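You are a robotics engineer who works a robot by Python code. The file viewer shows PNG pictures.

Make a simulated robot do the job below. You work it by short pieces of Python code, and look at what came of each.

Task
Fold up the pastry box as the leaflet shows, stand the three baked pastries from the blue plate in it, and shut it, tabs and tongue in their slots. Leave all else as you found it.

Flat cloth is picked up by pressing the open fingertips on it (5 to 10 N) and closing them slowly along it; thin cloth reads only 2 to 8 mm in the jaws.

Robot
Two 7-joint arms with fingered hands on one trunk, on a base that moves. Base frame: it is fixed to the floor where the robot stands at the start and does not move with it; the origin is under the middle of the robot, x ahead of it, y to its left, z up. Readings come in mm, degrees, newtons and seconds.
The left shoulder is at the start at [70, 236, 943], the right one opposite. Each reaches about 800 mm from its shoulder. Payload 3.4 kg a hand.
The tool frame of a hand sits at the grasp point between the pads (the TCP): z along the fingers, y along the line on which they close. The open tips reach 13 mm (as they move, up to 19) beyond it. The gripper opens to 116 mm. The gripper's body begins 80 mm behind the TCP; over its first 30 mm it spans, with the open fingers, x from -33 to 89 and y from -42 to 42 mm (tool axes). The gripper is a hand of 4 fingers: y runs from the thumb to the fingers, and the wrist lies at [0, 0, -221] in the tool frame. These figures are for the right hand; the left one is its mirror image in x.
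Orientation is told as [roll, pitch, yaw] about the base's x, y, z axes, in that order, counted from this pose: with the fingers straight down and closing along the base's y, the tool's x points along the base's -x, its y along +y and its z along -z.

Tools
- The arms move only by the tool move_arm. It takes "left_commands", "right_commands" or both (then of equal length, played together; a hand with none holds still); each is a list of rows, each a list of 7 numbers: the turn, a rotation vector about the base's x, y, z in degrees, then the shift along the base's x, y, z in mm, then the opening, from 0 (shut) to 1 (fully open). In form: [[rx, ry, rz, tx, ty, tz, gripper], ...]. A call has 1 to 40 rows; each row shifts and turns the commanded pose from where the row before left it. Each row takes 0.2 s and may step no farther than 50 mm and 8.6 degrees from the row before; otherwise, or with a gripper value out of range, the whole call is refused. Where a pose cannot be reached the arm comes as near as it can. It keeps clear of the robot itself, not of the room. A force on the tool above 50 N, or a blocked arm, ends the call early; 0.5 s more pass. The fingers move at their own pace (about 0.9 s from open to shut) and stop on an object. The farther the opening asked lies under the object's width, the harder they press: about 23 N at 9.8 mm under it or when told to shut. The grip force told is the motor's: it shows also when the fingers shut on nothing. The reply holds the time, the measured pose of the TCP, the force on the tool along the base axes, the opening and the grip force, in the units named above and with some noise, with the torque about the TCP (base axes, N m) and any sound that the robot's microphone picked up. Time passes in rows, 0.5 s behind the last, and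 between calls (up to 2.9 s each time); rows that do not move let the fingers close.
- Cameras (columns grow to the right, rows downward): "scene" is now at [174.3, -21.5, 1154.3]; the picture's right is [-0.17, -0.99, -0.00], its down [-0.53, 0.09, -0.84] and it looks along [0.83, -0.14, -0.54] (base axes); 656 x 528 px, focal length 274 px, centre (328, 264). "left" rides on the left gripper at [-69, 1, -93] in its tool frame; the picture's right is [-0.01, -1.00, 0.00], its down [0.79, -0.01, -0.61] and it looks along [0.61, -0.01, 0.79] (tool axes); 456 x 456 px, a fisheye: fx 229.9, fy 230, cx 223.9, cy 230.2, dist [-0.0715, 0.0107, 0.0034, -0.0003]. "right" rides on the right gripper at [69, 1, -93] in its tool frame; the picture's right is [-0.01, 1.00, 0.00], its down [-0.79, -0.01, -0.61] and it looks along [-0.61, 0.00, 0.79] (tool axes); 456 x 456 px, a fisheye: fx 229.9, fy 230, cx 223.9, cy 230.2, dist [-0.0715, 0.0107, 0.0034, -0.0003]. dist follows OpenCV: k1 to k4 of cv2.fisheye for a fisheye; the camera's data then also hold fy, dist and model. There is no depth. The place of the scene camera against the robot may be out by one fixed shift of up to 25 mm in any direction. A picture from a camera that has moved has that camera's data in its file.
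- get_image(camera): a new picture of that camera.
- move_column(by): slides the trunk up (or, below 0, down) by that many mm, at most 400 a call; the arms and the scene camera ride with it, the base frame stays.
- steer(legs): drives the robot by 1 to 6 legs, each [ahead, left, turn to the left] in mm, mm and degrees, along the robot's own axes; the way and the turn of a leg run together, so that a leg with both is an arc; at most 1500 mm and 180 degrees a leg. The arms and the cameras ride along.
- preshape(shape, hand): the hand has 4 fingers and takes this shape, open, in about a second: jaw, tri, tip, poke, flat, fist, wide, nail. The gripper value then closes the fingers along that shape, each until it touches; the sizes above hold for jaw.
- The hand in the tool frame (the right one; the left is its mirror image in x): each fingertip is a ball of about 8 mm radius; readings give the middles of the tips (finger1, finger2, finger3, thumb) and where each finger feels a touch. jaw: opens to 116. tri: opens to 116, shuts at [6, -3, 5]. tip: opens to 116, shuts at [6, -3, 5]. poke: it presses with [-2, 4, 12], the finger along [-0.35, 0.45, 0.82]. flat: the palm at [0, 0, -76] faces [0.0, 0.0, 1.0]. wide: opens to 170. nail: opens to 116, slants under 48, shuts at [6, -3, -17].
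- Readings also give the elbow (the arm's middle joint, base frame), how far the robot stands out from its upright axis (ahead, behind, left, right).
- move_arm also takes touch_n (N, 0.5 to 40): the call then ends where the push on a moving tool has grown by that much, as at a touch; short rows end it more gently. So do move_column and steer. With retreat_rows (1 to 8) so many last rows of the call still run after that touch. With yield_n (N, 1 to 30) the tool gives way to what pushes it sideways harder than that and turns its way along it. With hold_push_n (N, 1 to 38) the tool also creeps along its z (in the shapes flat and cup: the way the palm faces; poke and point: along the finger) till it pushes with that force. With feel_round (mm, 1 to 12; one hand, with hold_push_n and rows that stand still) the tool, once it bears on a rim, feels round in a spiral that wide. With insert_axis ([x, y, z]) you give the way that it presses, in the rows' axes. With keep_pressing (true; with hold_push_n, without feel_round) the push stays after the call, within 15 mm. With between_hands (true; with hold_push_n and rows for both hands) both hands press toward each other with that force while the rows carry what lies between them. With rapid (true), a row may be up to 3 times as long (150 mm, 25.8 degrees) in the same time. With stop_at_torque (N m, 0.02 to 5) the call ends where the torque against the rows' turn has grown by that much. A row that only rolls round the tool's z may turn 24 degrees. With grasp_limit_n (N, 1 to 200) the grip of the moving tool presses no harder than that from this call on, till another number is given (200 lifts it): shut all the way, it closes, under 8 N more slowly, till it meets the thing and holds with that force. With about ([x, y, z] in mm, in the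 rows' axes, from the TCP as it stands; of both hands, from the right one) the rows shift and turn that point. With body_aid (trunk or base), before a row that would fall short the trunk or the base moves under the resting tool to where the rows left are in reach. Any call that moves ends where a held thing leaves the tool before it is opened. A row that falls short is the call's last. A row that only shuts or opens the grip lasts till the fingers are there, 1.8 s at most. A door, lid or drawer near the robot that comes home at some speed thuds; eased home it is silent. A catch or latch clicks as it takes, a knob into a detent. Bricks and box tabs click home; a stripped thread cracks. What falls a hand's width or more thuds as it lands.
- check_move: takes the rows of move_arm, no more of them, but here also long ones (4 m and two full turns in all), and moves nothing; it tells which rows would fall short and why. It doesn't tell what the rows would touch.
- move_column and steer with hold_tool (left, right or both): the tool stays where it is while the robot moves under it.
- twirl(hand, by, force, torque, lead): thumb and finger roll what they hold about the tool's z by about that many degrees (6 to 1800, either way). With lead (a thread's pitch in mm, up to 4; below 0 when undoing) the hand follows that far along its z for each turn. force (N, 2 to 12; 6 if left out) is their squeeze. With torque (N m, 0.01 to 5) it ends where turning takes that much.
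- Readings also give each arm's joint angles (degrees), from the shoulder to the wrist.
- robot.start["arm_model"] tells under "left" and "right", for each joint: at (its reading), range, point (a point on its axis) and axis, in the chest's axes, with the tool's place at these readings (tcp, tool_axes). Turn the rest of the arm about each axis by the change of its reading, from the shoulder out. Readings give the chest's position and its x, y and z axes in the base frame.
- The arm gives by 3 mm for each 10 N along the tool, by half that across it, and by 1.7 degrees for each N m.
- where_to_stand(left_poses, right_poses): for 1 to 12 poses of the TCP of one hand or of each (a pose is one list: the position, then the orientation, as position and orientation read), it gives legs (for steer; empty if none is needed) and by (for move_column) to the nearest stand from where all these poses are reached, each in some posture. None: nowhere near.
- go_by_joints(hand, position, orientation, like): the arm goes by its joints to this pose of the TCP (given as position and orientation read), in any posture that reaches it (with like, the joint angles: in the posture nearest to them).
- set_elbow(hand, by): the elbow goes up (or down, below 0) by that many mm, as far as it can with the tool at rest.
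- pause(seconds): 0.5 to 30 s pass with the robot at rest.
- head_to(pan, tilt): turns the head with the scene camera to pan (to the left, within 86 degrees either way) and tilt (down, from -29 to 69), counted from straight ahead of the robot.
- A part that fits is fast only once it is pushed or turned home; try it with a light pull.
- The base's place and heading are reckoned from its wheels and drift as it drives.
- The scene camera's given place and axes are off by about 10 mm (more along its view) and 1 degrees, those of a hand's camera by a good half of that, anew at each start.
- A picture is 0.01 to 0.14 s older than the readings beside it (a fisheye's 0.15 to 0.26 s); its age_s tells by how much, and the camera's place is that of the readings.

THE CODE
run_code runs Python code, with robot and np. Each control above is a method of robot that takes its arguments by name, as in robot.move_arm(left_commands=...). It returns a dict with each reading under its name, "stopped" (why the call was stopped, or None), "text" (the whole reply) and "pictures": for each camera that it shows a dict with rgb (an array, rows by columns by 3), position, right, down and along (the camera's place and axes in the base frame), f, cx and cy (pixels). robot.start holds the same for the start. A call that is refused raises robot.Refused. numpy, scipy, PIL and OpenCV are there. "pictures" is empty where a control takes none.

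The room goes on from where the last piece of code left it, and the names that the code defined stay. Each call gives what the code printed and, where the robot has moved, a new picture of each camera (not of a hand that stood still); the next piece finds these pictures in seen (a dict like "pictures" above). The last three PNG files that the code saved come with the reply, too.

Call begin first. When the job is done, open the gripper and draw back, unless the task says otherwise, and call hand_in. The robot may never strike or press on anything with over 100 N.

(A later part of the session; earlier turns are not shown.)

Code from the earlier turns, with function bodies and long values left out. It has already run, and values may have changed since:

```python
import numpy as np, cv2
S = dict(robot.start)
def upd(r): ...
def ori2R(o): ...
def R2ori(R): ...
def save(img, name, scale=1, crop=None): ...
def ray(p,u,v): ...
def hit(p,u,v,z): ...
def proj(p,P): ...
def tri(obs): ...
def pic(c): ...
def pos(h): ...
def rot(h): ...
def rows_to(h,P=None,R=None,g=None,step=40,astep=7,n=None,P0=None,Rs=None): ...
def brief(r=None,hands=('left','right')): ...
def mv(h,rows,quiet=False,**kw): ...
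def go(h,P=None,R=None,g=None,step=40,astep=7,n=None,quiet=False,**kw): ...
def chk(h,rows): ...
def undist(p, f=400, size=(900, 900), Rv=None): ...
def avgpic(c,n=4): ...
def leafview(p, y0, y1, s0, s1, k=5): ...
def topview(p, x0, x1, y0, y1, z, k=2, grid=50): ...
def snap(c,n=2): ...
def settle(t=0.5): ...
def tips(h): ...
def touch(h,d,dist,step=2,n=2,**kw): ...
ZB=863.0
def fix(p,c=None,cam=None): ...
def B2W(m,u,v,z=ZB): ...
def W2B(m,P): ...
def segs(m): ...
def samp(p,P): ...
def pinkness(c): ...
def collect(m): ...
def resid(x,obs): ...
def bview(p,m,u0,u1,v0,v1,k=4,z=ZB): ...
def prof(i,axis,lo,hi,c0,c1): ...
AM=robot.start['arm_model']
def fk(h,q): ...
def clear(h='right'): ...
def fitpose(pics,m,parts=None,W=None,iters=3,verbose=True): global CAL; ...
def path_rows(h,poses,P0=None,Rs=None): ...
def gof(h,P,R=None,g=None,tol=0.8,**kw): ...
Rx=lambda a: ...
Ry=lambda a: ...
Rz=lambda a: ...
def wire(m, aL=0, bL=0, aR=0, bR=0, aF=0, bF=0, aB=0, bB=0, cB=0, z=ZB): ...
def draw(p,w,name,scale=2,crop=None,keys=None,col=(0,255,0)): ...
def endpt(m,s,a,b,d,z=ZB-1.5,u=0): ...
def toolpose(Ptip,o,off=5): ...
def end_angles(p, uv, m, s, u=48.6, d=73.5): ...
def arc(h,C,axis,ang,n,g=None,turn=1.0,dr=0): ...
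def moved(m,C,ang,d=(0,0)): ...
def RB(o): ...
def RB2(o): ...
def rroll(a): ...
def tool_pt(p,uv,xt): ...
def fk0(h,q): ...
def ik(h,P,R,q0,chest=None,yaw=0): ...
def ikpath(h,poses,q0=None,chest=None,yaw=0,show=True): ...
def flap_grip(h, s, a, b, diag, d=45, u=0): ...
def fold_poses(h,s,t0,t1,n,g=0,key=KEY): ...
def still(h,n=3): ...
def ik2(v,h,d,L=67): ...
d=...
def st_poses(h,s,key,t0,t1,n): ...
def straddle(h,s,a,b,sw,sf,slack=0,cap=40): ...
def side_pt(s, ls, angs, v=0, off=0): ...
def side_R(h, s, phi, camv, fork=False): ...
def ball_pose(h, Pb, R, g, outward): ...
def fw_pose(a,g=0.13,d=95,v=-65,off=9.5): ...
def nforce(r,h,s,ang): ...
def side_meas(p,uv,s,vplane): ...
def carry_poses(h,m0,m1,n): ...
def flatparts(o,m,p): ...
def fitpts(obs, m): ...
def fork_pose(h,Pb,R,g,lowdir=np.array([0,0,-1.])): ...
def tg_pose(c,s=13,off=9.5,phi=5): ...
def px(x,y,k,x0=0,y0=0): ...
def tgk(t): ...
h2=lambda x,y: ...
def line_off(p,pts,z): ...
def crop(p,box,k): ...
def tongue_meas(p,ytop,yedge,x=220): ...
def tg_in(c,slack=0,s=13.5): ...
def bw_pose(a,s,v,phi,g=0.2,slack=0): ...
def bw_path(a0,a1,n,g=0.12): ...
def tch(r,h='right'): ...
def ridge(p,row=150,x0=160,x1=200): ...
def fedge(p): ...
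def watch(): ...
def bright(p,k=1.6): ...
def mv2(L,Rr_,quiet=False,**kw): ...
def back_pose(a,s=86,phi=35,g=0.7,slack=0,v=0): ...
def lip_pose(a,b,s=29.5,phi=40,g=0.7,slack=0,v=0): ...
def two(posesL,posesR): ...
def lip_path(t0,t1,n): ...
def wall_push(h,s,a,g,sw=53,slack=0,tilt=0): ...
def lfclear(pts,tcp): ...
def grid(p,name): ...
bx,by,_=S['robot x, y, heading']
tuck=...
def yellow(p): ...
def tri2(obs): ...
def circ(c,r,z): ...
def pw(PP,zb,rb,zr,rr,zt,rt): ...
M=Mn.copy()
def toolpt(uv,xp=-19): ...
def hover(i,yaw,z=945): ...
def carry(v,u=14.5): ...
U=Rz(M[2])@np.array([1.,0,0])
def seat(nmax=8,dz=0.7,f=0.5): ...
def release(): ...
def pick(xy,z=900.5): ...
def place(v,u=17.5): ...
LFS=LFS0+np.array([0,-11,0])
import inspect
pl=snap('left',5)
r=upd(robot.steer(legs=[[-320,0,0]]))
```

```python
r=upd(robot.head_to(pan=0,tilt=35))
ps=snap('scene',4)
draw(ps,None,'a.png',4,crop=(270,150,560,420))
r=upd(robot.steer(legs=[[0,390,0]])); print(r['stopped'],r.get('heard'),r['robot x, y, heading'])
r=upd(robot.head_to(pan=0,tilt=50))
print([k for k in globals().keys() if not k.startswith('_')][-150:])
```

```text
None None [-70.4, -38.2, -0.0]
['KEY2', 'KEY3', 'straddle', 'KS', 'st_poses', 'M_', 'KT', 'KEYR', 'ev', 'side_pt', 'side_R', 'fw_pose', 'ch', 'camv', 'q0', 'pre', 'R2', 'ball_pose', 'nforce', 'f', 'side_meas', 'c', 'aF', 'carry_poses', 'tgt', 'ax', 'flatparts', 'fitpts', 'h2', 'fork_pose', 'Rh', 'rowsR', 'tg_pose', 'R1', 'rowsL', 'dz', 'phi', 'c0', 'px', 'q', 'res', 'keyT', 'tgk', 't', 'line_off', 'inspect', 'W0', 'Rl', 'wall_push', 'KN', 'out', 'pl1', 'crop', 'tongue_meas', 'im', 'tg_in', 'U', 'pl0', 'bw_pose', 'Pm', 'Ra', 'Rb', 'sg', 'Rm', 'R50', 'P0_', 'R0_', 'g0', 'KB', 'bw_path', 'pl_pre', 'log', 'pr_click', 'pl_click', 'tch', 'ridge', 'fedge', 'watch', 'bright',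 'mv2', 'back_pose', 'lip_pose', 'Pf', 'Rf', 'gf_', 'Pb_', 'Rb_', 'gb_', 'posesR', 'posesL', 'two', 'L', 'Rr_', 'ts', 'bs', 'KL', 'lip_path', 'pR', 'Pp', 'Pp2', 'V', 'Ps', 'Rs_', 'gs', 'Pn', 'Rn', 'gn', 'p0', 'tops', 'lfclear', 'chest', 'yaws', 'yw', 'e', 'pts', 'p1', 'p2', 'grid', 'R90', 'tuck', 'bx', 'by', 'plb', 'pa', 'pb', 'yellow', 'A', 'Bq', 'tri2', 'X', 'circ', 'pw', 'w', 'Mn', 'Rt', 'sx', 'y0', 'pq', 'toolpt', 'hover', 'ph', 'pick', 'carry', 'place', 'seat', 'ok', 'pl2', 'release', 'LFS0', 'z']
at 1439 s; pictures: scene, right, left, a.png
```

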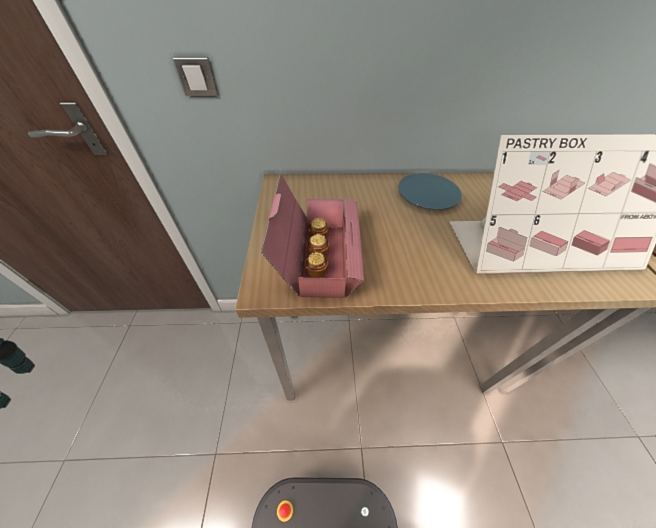

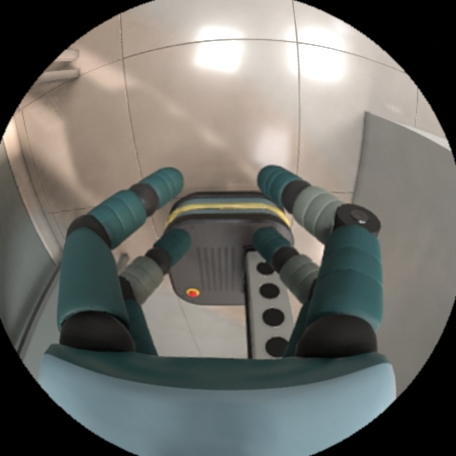

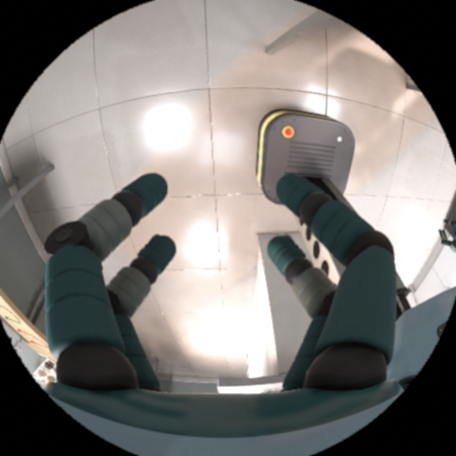

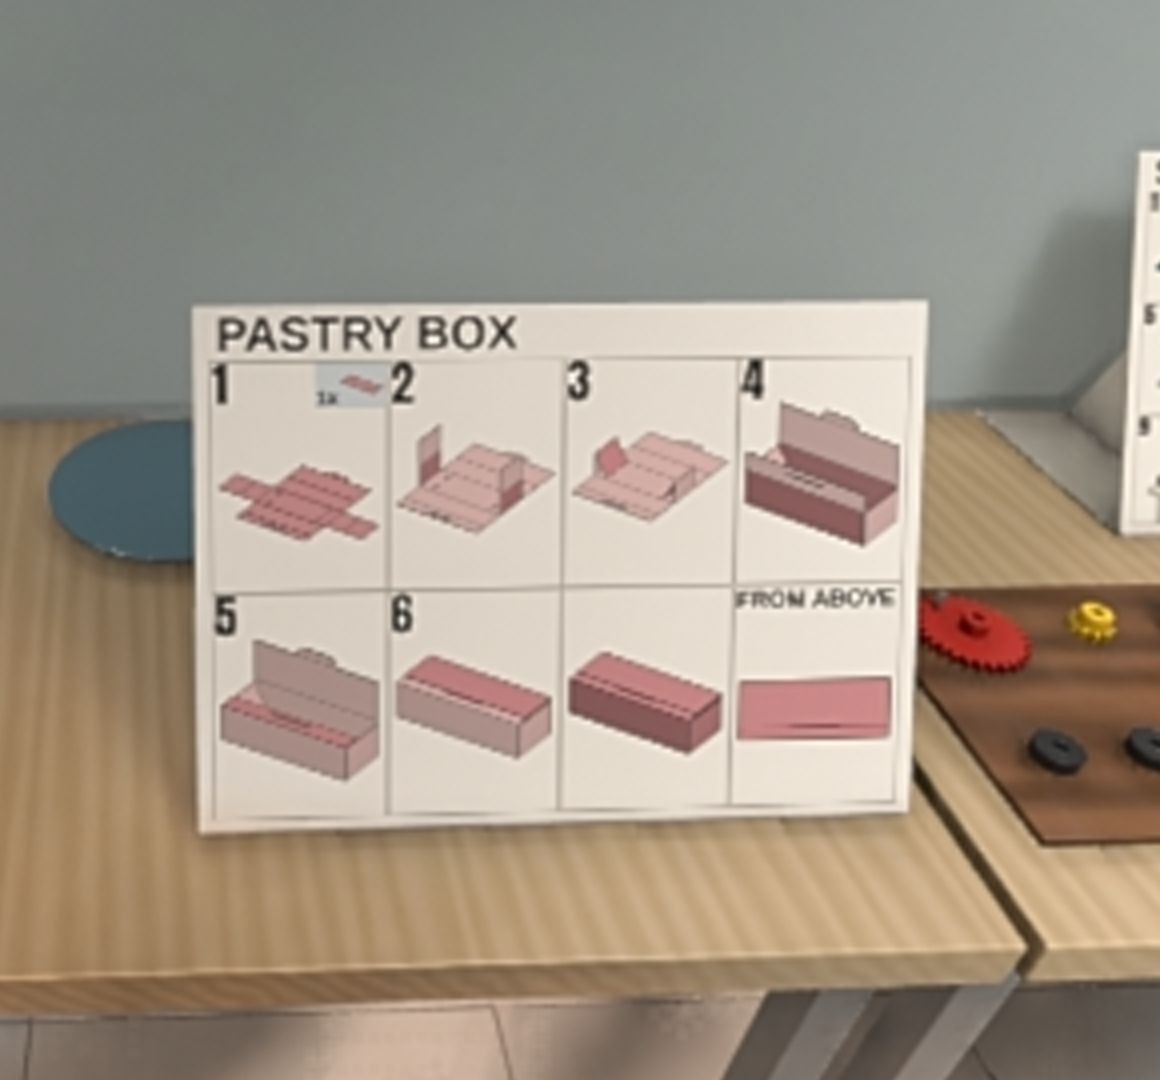

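```python
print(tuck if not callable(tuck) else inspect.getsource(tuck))
print(bx,by)
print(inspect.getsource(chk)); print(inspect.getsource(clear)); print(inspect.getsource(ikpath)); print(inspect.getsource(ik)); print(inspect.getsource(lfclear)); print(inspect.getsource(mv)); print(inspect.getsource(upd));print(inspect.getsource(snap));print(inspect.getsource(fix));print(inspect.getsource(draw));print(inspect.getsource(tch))
print(LFS.shape if hasattr(LFS,'shape') else LFS)
print(pos('right'),S['right_joint angles'],pos('left'),S['left_joint angles'])
```

```text
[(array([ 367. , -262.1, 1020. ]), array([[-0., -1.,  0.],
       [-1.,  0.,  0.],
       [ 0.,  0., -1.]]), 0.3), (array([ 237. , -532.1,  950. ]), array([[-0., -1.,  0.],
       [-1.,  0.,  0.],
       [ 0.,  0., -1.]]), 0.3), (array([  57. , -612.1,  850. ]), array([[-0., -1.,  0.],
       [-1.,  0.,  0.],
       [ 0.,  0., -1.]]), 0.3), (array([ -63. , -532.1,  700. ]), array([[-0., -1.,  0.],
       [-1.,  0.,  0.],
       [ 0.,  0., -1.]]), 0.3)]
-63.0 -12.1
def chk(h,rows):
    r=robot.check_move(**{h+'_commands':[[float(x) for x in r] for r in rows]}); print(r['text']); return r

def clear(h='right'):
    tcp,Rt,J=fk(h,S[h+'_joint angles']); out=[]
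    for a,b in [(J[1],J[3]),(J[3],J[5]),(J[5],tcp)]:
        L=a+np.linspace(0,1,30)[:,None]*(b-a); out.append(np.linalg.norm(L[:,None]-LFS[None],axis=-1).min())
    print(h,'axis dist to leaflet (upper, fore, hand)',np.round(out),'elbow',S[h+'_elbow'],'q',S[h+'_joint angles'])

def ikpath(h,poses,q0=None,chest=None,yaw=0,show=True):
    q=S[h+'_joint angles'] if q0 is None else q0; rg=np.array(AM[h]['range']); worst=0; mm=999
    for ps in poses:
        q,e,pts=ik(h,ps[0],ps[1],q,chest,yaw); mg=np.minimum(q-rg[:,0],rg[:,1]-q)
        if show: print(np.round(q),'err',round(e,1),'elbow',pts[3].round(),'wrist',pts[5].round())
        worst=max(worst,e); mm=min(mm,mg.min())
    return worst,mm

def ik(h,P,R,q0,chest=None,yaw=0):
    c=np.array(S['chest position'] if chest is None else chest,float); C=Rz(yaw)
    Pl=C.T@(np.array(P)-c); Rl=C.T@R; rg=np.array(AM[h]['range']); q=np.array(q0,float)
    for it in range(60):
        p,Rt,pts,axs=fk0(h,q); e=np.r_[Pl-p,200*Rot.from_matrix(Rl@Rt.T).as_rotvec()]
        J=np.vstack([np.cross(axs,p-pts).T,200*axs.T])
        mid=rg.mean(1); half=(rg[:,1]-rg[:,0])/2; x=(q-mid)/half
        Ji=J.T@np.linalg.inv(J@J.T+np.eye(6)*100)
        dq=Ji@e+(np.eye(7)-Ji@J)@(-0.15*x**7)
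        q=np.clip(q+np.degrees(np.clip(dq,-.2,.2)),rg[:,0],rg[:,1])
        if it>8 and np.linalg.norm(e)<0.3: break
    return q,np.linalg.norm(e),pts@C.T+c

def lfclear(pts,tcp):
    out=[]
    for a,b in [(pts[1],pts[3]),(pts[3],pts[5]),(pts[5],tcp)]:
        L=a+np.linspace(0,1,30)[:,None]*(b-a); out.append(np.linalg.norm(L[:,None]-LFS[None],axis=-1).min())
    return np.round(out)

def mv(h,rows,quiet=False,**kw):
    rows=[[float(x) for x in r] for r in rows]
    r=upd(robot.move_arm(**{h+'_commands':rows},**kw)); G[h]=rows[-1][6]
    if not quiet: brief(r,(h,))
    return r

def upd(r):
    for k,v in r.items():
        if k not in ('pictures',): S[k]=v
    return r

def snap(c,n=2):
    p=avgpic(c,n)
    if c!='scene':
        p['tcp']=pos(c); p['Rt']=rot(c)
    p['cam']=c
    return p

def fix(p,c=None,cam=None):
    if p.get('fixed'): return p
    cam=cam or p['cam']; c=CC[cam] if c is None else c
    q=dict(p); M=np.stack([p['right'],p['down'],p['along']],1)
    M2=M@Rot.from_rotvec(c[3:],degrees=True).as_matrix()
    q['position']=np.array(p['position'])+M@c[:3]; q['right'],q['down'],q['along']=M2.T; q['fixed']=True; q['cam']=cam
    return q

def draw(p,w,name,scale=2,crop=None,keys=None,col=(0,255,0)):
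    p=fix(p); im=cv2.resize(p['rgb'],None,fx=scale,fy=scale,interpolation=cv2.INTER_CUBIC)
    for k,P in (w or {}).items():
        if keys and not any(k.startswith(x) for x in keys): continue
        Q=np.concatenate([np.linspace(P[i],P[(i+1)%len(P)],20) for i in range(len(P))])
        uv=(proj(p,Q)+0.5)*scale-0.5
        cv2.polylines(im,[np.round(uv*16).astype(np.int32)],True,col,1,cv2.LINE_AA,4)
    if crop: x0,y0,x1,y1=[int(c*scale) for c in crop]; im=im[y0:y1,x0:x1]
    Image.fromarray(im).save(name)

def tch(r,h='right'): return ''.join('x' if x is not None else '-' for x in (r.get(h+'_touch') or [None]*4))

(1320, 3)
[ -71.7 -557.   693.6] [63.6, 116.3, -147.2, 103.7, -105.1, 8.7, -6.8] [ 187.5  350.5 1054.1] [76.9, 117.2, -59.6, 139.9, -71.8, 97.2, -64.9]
at 1439 s; pictures: none, as the robot has not moved
```

```python
bx,by,_=S['robot x, y, heading']
R90=tuck[0][1]
wp=[(np.array([bx+a,by+b,c],float),R90,0.3) for a,b,c in [(120,-600,850),(300,-520,950),(400,-250,1040)]]
rows=path_rows('right',wp)
c=chk('right',rows)
if 'every row is in reach' in c['text']:
    r=mv('right',rows); print(S['right_joint angles'],S['right_elbow'])
```

```text
every row is in reach
right fingertips at the last pose, as now bent (base frame): [[305.0, -306.0, 1036.0], [306.0, -268.0, 1036.0], [356.0, -268.0, 1036.0], [356.0, -306.0, 1036.0]]
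R p [ 329.3 -285.  1040.2] o [ 0.1  0.  90.2] F [0.4 0.6 0.3] w 34.5 gf 0.0
[69.3, 61.9, -52.6, 120.4, -88.8, 111.2, 55.2] [144.6, -503.4, 1151.6]
at 1443 s; pictures: scene, right
```

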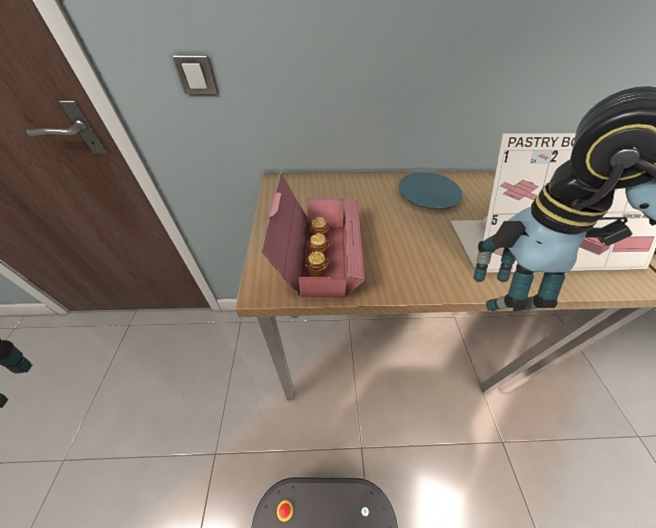

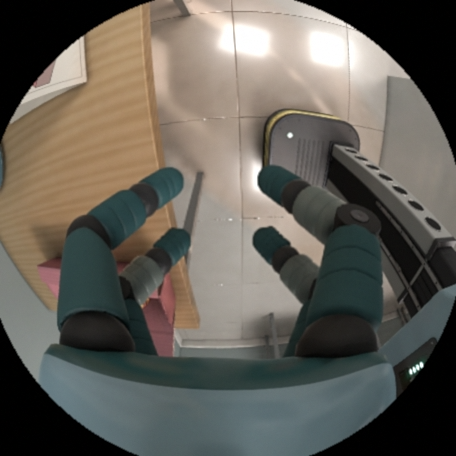

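```python
bx,by,_=S['robot x, y, heading']
r=go('right',np.array([bx+380,by-160,1040.]),R90,0.3,quiet=True)
r=upd(robot.steer(legs=[[240,8,0]])); print(r['stopped'],r.get('heard'),r['robot x, y, heading'])
r=upd(robot.head_to(pan=0,tilt=56))
clear('right')
settle(0.6)
ps=snap('scene',4)
W0=wire(M,aL=91,bL=149,aR=91,bR=149,aF=61,bF=96,aB=66,bB=5,cB=90)
draw(bright(ps,1.3),W0,'a.png',4,crop=(220,140,440,380))
print(AM['right']['range'],AM['left']['range'])
```

```text
None None [172.1, -27.8, -0.0]
right axis dist to leaflet (upper, fore, hand) [219. 194. 210.] elbow [434.3, -461.0, 1177.9] q [84.0, 50.9, -69.5, 123.0, -84.5, 105.4, 72.2]
[[-66.0, 170.0], [-23.0, 147.0], [-147.0, 147.0], [2.0, 144.0], [-164.0, 164.0], [-115.0, 115.0], [-172.0, 172.0]] [[-66.0, 170.0], [-23.0, 147.0], [-147.0, 147.0], [2.0, 144.0], [-164.0, 164.0], [-115.0, 115.0], [-172.0, 172.0]]
at 1449 s; pictures: scene, right, left, a.png
```

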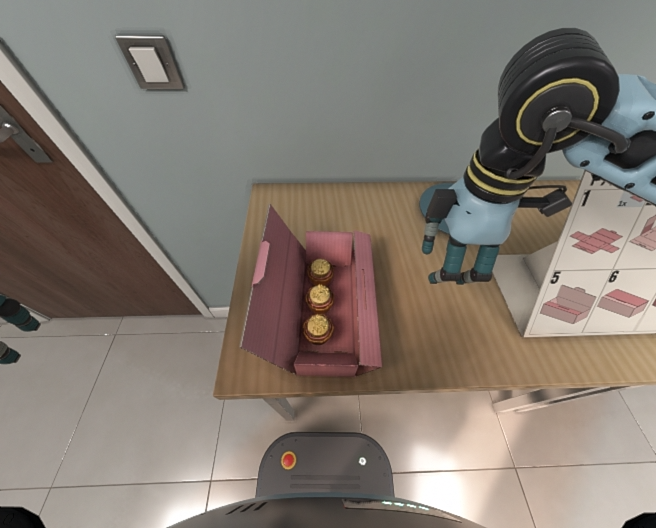

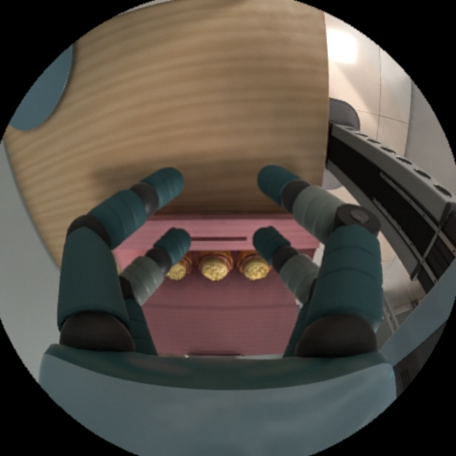

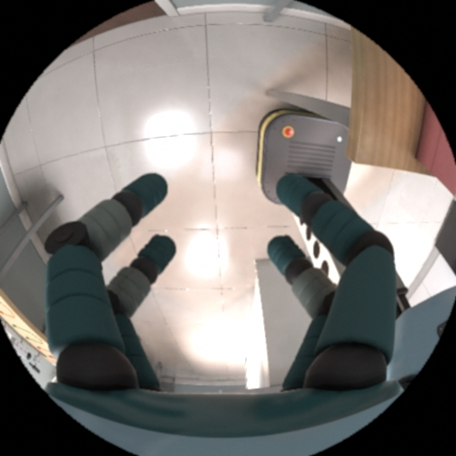

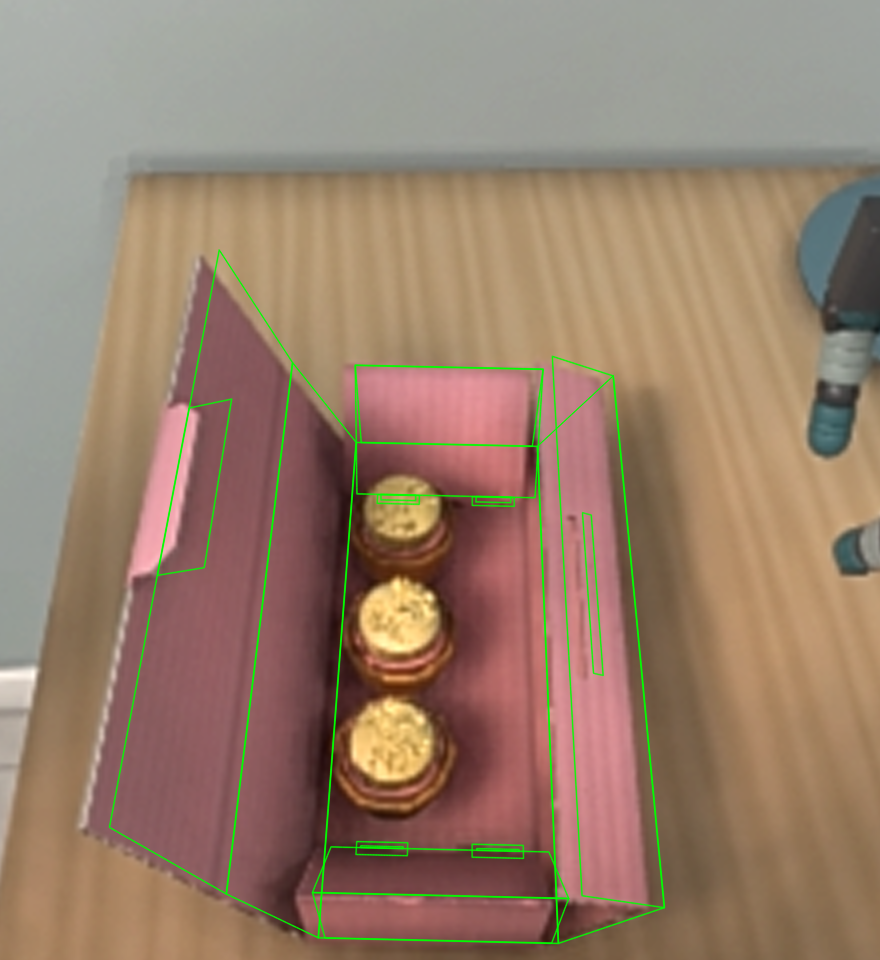

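```python
Mx=M.copy(); Mx[1]+=7.5
Rr=side_R('right',-1,90,-1,fork=True)
r=go('right',B2W(Mx,-110,0,985),Rr,1.0,step=25,quiet=True)
Rl=ori2R([0,0,M[2]-90])
rows=path_rows('left',[(np.array([450,300,1075.]),Rl,0.6),(B2W(Mx,75,-40,1065),Rl,0.6)])
c=chk('left',rows)
r=mv('left',rows); settle(0.8)
pr=snap('right',4); pl=snap('left',4); ps=snap('scene',3)
W0=wire(Mx,aL=91,bL=149,aR=91,bR=149,aF=61,bF=96,aB=66,bB=5,cB=90)
draw(bright(pr,1.4),W0,'a.png',3,crop=(60,130,400,400)); draw(bright(pl,1.2),W0,'b.png',3,crop=(100,60,420,400))
```

```text
every row is in reach
left fingertips at the last pose, as now bent (base frame): [[634.0, 80.0, 1060.0], [596.0, 81.0, 1060.0], [595.0, 15.0, 1060.0], [632.0, 14.0, 1060.0]]
L p [ 616.5   45.6 1064.1] o [ 0.2  0.  -0.4] F [ 0.6 -1.   0. ] w 69.6 gf 0.0
at 1453 s; pictures: scene, right, left, a.png, b.png
```

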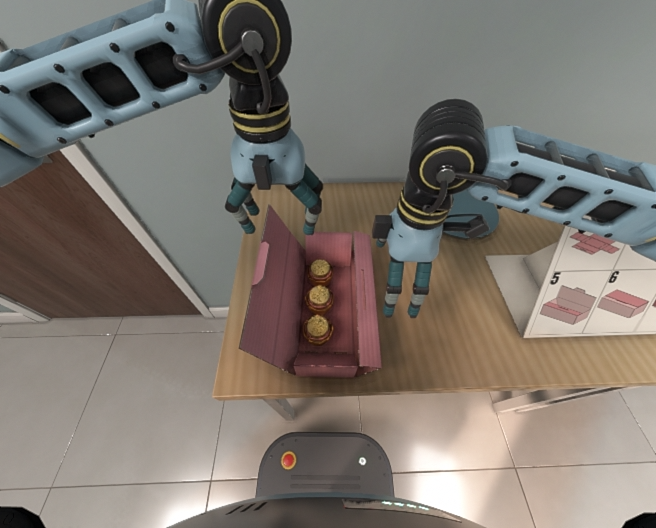

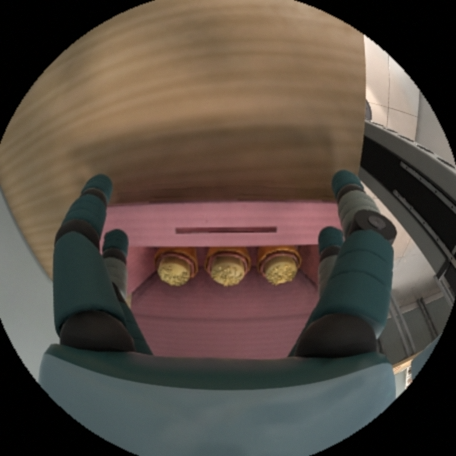

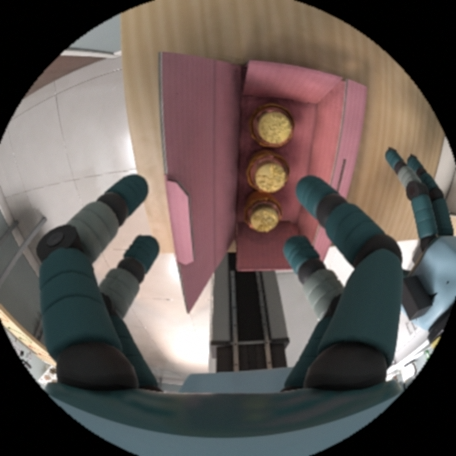

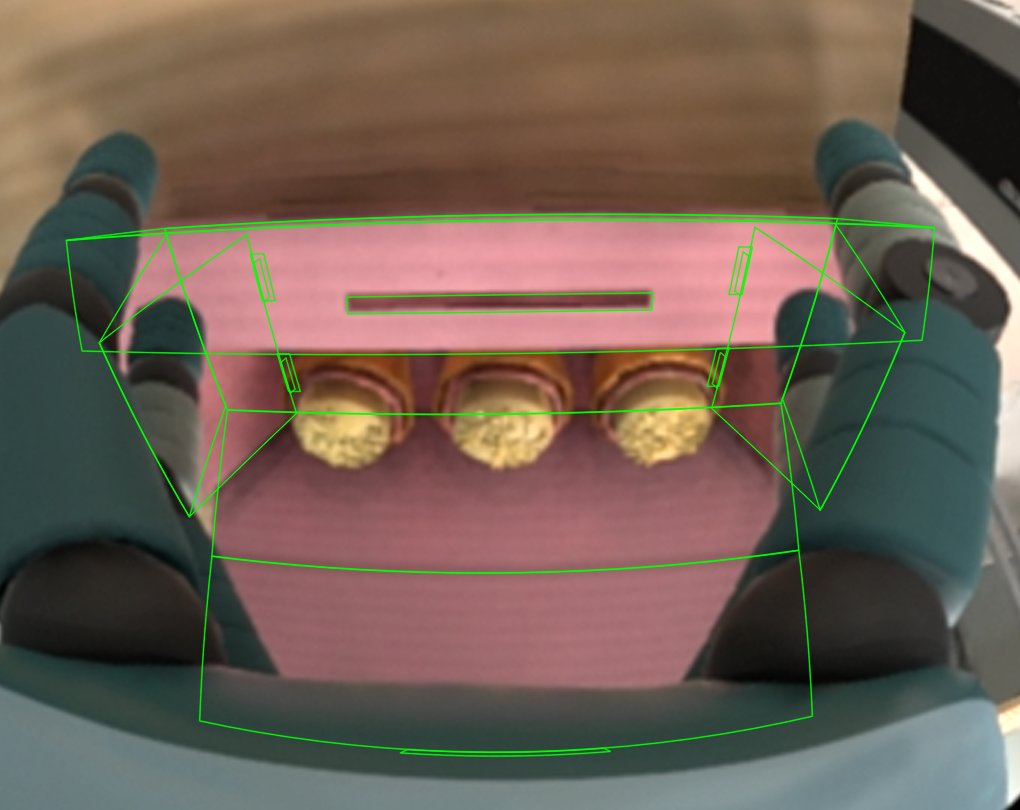

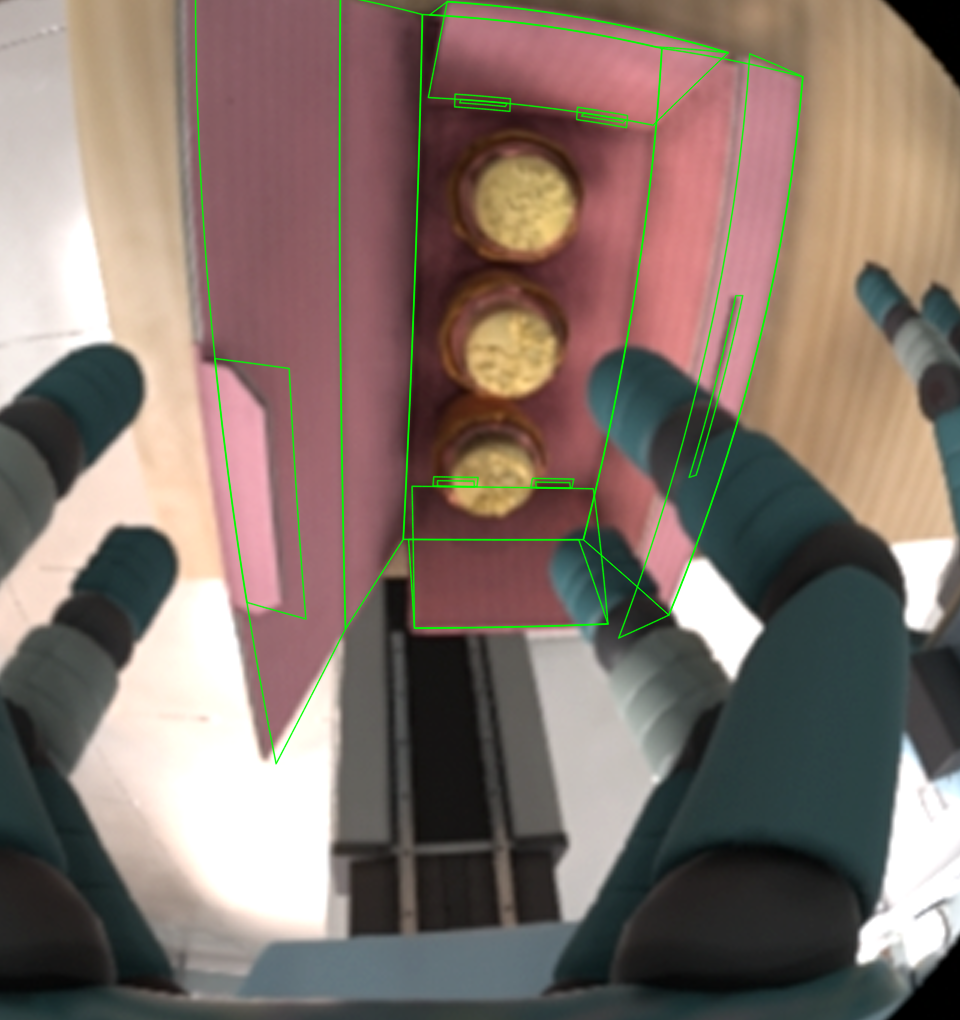

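```python
M=Mx.copy(); M[1]+=0.8
pl_a=pl
Rl=ori2R([0,0,M[2]-90])
r=go('left',B2W(M,190,-20,1050),Rl,0.6,step=25,quiet=True); settle(0.8); pl_b=snap('left',4)
r=go('left',B2W(M,190,-20,1060),Rl,0.6,step=25,quiet=True)
r=go('left',B2W(M,10,-20,1060),Rl,0.9,step=25,quiet=True); settle(0.8); pl_c=snap('left',4)
W0=wire(M,aL=91,bL=149,aR=91,bR=149,aF=61,bF=96,aB=65.5,bB=5,cB=75)
draw(bright(pl_b,1.2),W0,'a.png',4,crop=(230,80,420,330),keys=['B']); draw(bright(pl_c,1.2),W0,'b.png',4,crop=(30,80,230,330),keys=['B']); draw(bright(pl_a,1.2),W0,'c.png',5,crop=(130,150,230,330),keys=['B'])
```

```text
at 1460 s; pictures: scene, left, a.png, b.png, c.png
```

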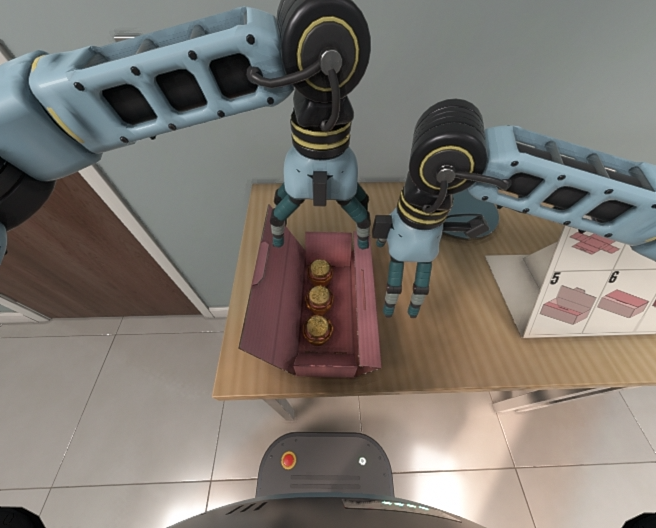

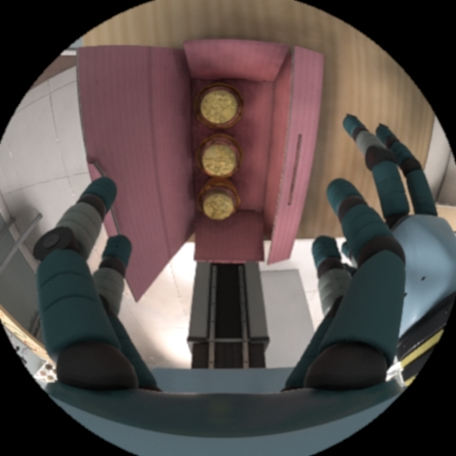

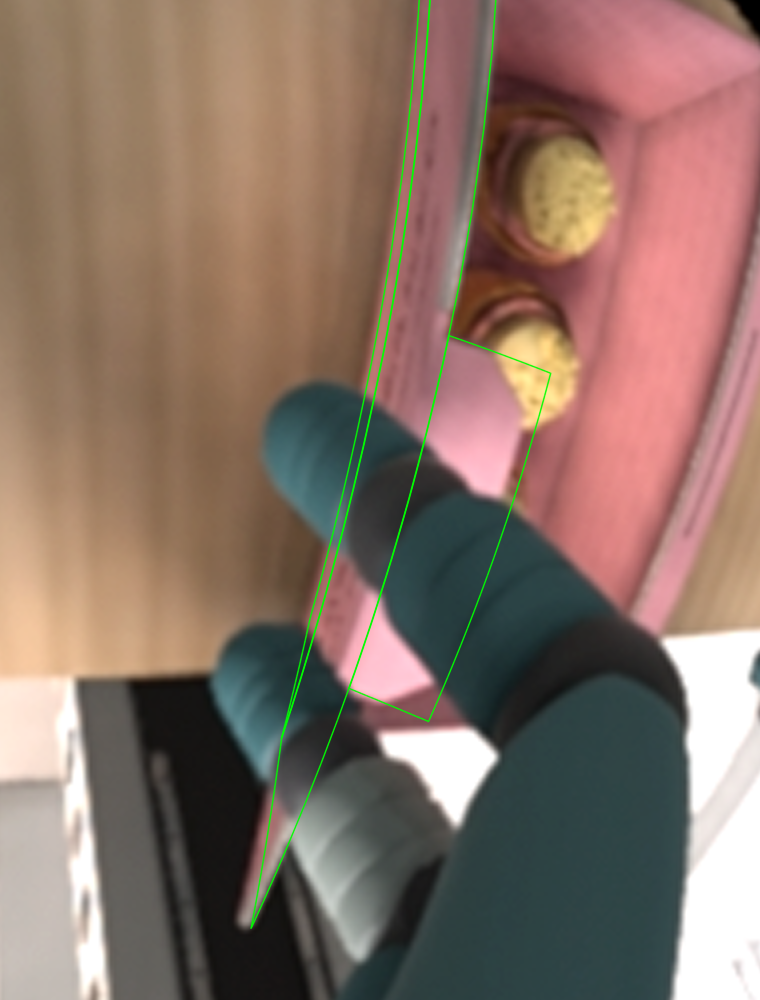

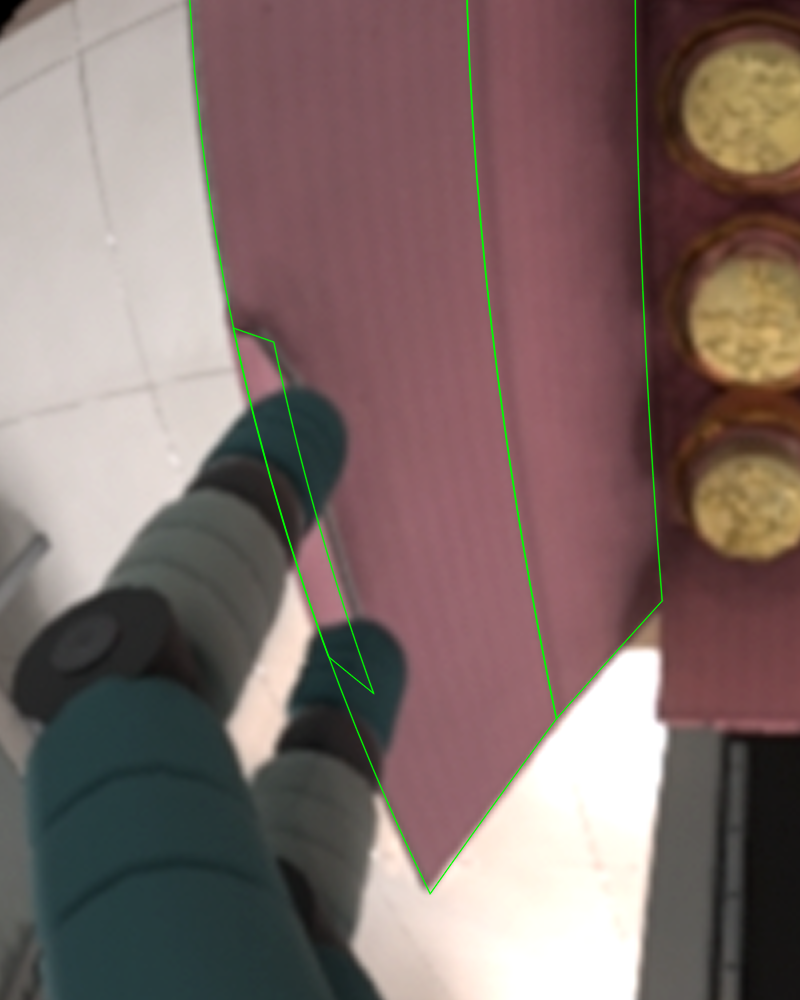

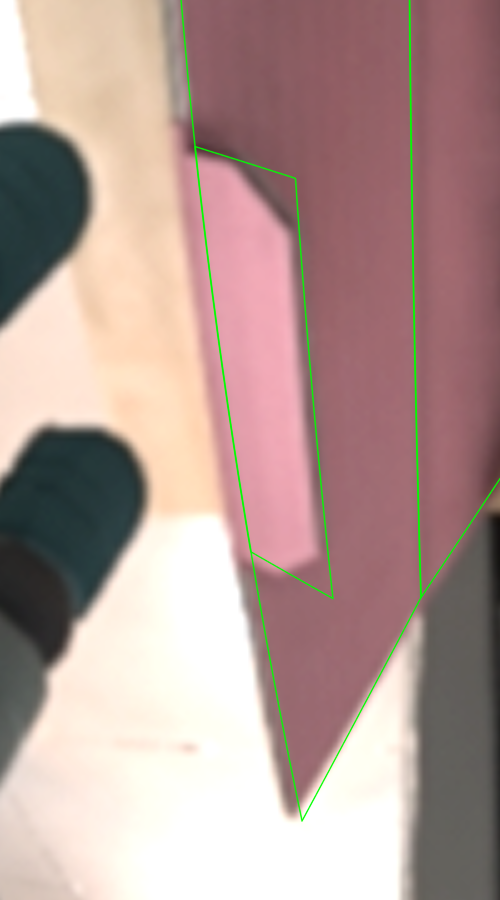

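```python
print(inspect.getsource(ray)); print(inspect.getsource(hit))
def uh_ray(p,px,m=None):
    m=M if m is None else m
    q=fix(p); d=ray(q,np.array(px,float)); d=np.array(d).reshape(-1)[-3:]
    o=np.array(q['position']); u,v=W2B(m,o); a=np.radians(m[2]); Uv=np.array([np.cos(a),np.sin(a),0])
    return np.array([u,o[2]-(ZB-1.5)]),np.array([d@Uv,d[2]])/np.hypot(d@Uv,d[2])
def uh_tri(obs):
    A=np.zeros((2,2));b=np.zeros(2);Rs=[uh_ray(p,px) for p,px in obs]
    for o,d in Rs:
        Pm=np.eye(2)-np.outer(d,d);A+=Pm;b+=Pm@o
    x=np.linalg.solve(A,b); return x,[round(float(np.cross(np.r_[d,0],np.r_[x-o,0])[2]),2) for o,d in Rs]
def cp(x,y,crop,s): return ((x+0.5)/s-0.5+crop[0],(y+0.5)/s-0.5+crop[1])
tip=uh_tri([(pl_a,cp(303,390,(130,150),5)),(pl_b,cp(516,450,(230,80),4)),(pl_c,cp(322,530,(30,80),4))])
base=uh_tri([(pl_a,cp(214,350,(130,150),5)),(pl_b,cp(440,360,(230,80),4)),(pl_c,cp(297,570,(30,80),4))])
print(tip,base); d=tip[0]-base[0]; print(np.hypot(*d),np.degrees(np.arctan2(d[1],d[0])))
```

```text
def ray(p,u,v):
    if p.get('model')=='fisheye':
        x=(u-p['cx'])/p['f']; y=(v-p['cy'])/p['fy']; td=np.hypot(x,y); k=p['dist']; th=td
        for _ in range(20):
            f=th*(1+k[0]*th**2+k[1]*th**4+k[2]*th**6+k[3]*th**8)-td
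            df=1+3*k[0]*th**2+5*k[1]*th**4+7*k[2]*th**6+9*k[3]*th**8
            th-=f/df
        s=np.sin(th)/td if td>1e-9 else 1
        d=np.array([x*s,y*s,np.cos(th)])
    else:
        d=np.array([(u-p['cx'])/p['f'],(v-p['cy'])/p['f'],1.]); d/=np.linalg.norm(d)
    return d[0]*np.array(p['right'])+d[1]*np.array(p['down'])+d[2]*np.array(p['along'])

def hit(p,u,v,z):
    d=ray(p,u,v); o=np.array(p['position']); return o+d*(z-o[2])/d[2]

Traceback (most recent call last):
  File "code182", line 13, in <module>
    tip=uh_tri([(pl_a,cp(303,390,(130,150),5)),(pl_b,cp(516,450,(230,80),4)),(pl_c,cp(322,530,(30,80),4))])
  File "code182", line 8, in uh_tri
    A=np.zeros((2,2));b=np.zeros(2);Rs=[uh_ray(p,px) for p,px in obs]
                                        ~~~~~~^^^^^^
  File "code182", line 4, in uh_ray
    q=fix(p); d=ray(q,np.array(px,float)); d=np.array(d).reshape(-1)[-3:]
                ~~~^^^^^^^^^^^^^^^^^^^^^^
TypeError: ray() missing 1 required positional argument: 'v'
at 1460 s; pictures: none, as the robot has not moved
```

```python
def uh_ray(p,px,m=None):
    m=M if m is None else m
    q=fix(p); d=ray(q,px[0],px[1])
    o=np.array(q['position']); u,v=W2B(m,o); a=np.radians(m[2]); Uv=np.array([np.cos(a),np.sin(a),0])
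    return np.array([u,o[2]-(ZB-1.5)]),np.array([d@Uv,d[2]])/np.hypot(d@Uv,d[2])
tip=uh_tri([(pl_a,cp(303,390,(130,150),5)),(pl_b,cp(516,450,(230,80),4)),(pl_c,cp(322,530,(30,80),4))])
base=uh_tri([(pl_a,cp(214,350,(130,150),5)),(pl_b,cp(440,360,(230,80),4)),(pl_c,cp(297,570,(30,80),4))])
print(tip,base); d=tip[0]-base[0]; print(np.hypot(*d),np.degrees(np.arctan2(d[1],d[0])))
draw(bright(pl_c,1.3),None,'a.png',8,crop=(70,140,150,270)); draw(bright(pl_a,1.2),None,'b.png',8,crop=(150,160,215,280)); draw(bright(pl_b,1.2),None,'c.png',8,crop=(300,140,380,270))
```

```text
(array([ 94.1, 153.1]), [-0.34, 0.14, 0.27]) (array([109.5, 144.1]), [-0.26, 0.1, 0.2])
17.820719323891485 149.7414312895705
at 1460 s; pictures: a.png, b.png, c.png
```

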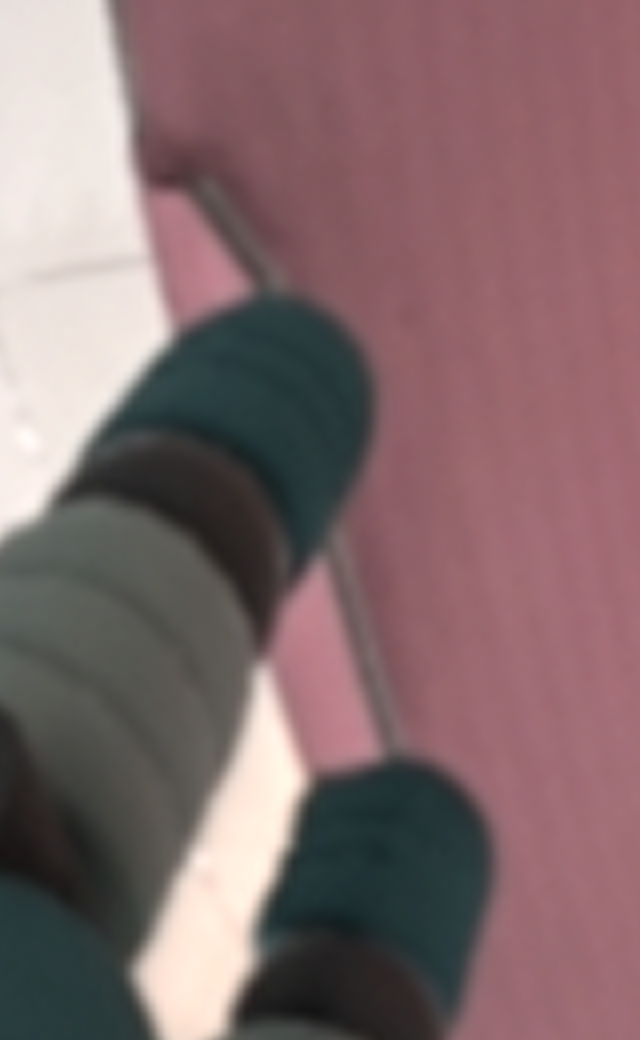

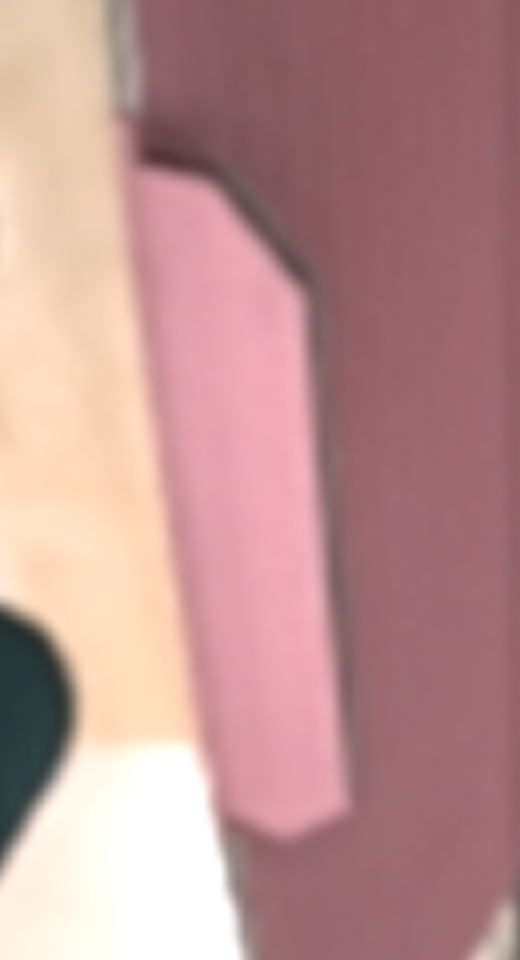

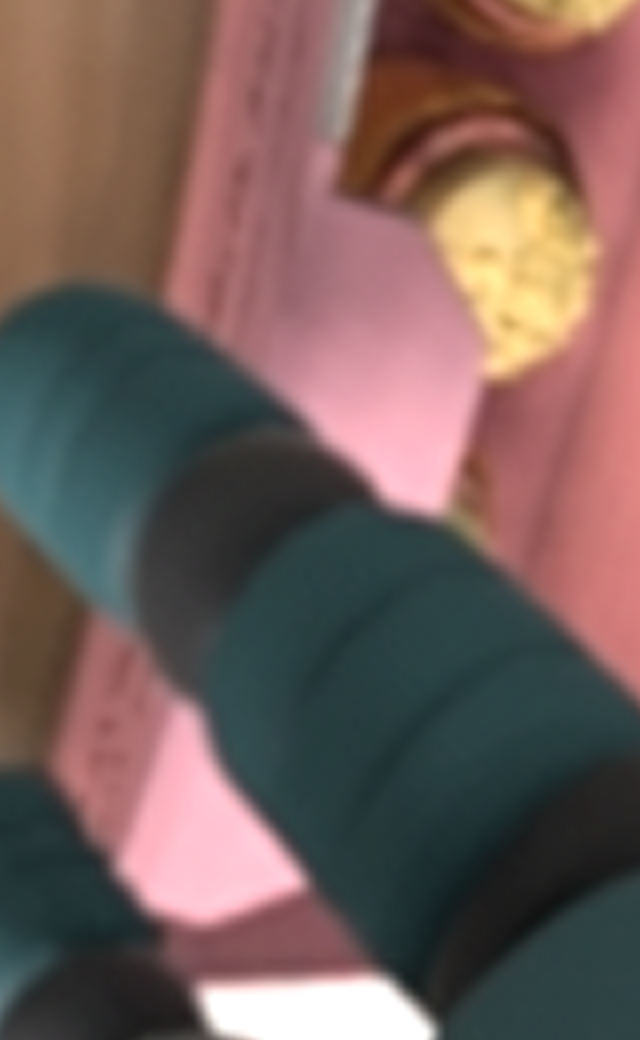

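```python
Apx=np.array([108.8,142.8])
def UH(p,v=0,m=None):
    P=B2W(M if m is None else m,p[0],v,ZB-1.5); P[2]+=p[1]; return P
def toUH(P):
    u,v=W2B(M,np.array(P)); return np.round([u,v,P[2]-(ZB-1.5)],1)
def tg2(tau,s,phi,slack=0,g=0.25):
    t=np.radians(tau); b=Apx+s*np.array([np.cos(t),np.sin(t)])+(9.5+slack)*np.array([np.sin(t),-np.cos(t)])
    return ball_pose('left',UH(b),side_R('left',1,phi,-1),g,-U)
ps_=[(np.r_[B2W(M,120,0)[:2],1060],rot('left'),0.25),tg2(150,15.5,65,20),tg2(150,15.5,65,5)]
rows=path_rows('left',ps_)
c=chk('left',rows)
r=mv('left',rows[:-1],quiet=True); r=gof('left',*ps_[-1],step=5)
r=settle(1.0); print(r['left_mean force'],tch(r,'left'),[toUH(t) for t in tips('left')])
pl=snap('left',3); draw(bright(pl,1.2),None,'a.png',4,crop=(120,120,340,340))
```

```text
every row is in reach
left fingertips at the last pose, as now bent (base frame): [[595.0, 153.0, 990.0], [557.0, 153.0, 990.0], [556.0, 44.0, 1041.0], [593.0, 44.0, 1041.0]]
L p [ 575.1   98.  1019.9] o [-25.    0.2  -1. ] F [-0.4  0.8  0.2] w 28.7 gf 0.0
[-0.26, -0.11, -0.1] ---- [array([141.6, -18.4, 145.5]), array([142.3,  20.3, 144.9]), array([102.5,  20. , 163. ]), array([101.8, -17.1, 163.4])]
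at 1466 s; pictures: scene, left, a.png
```

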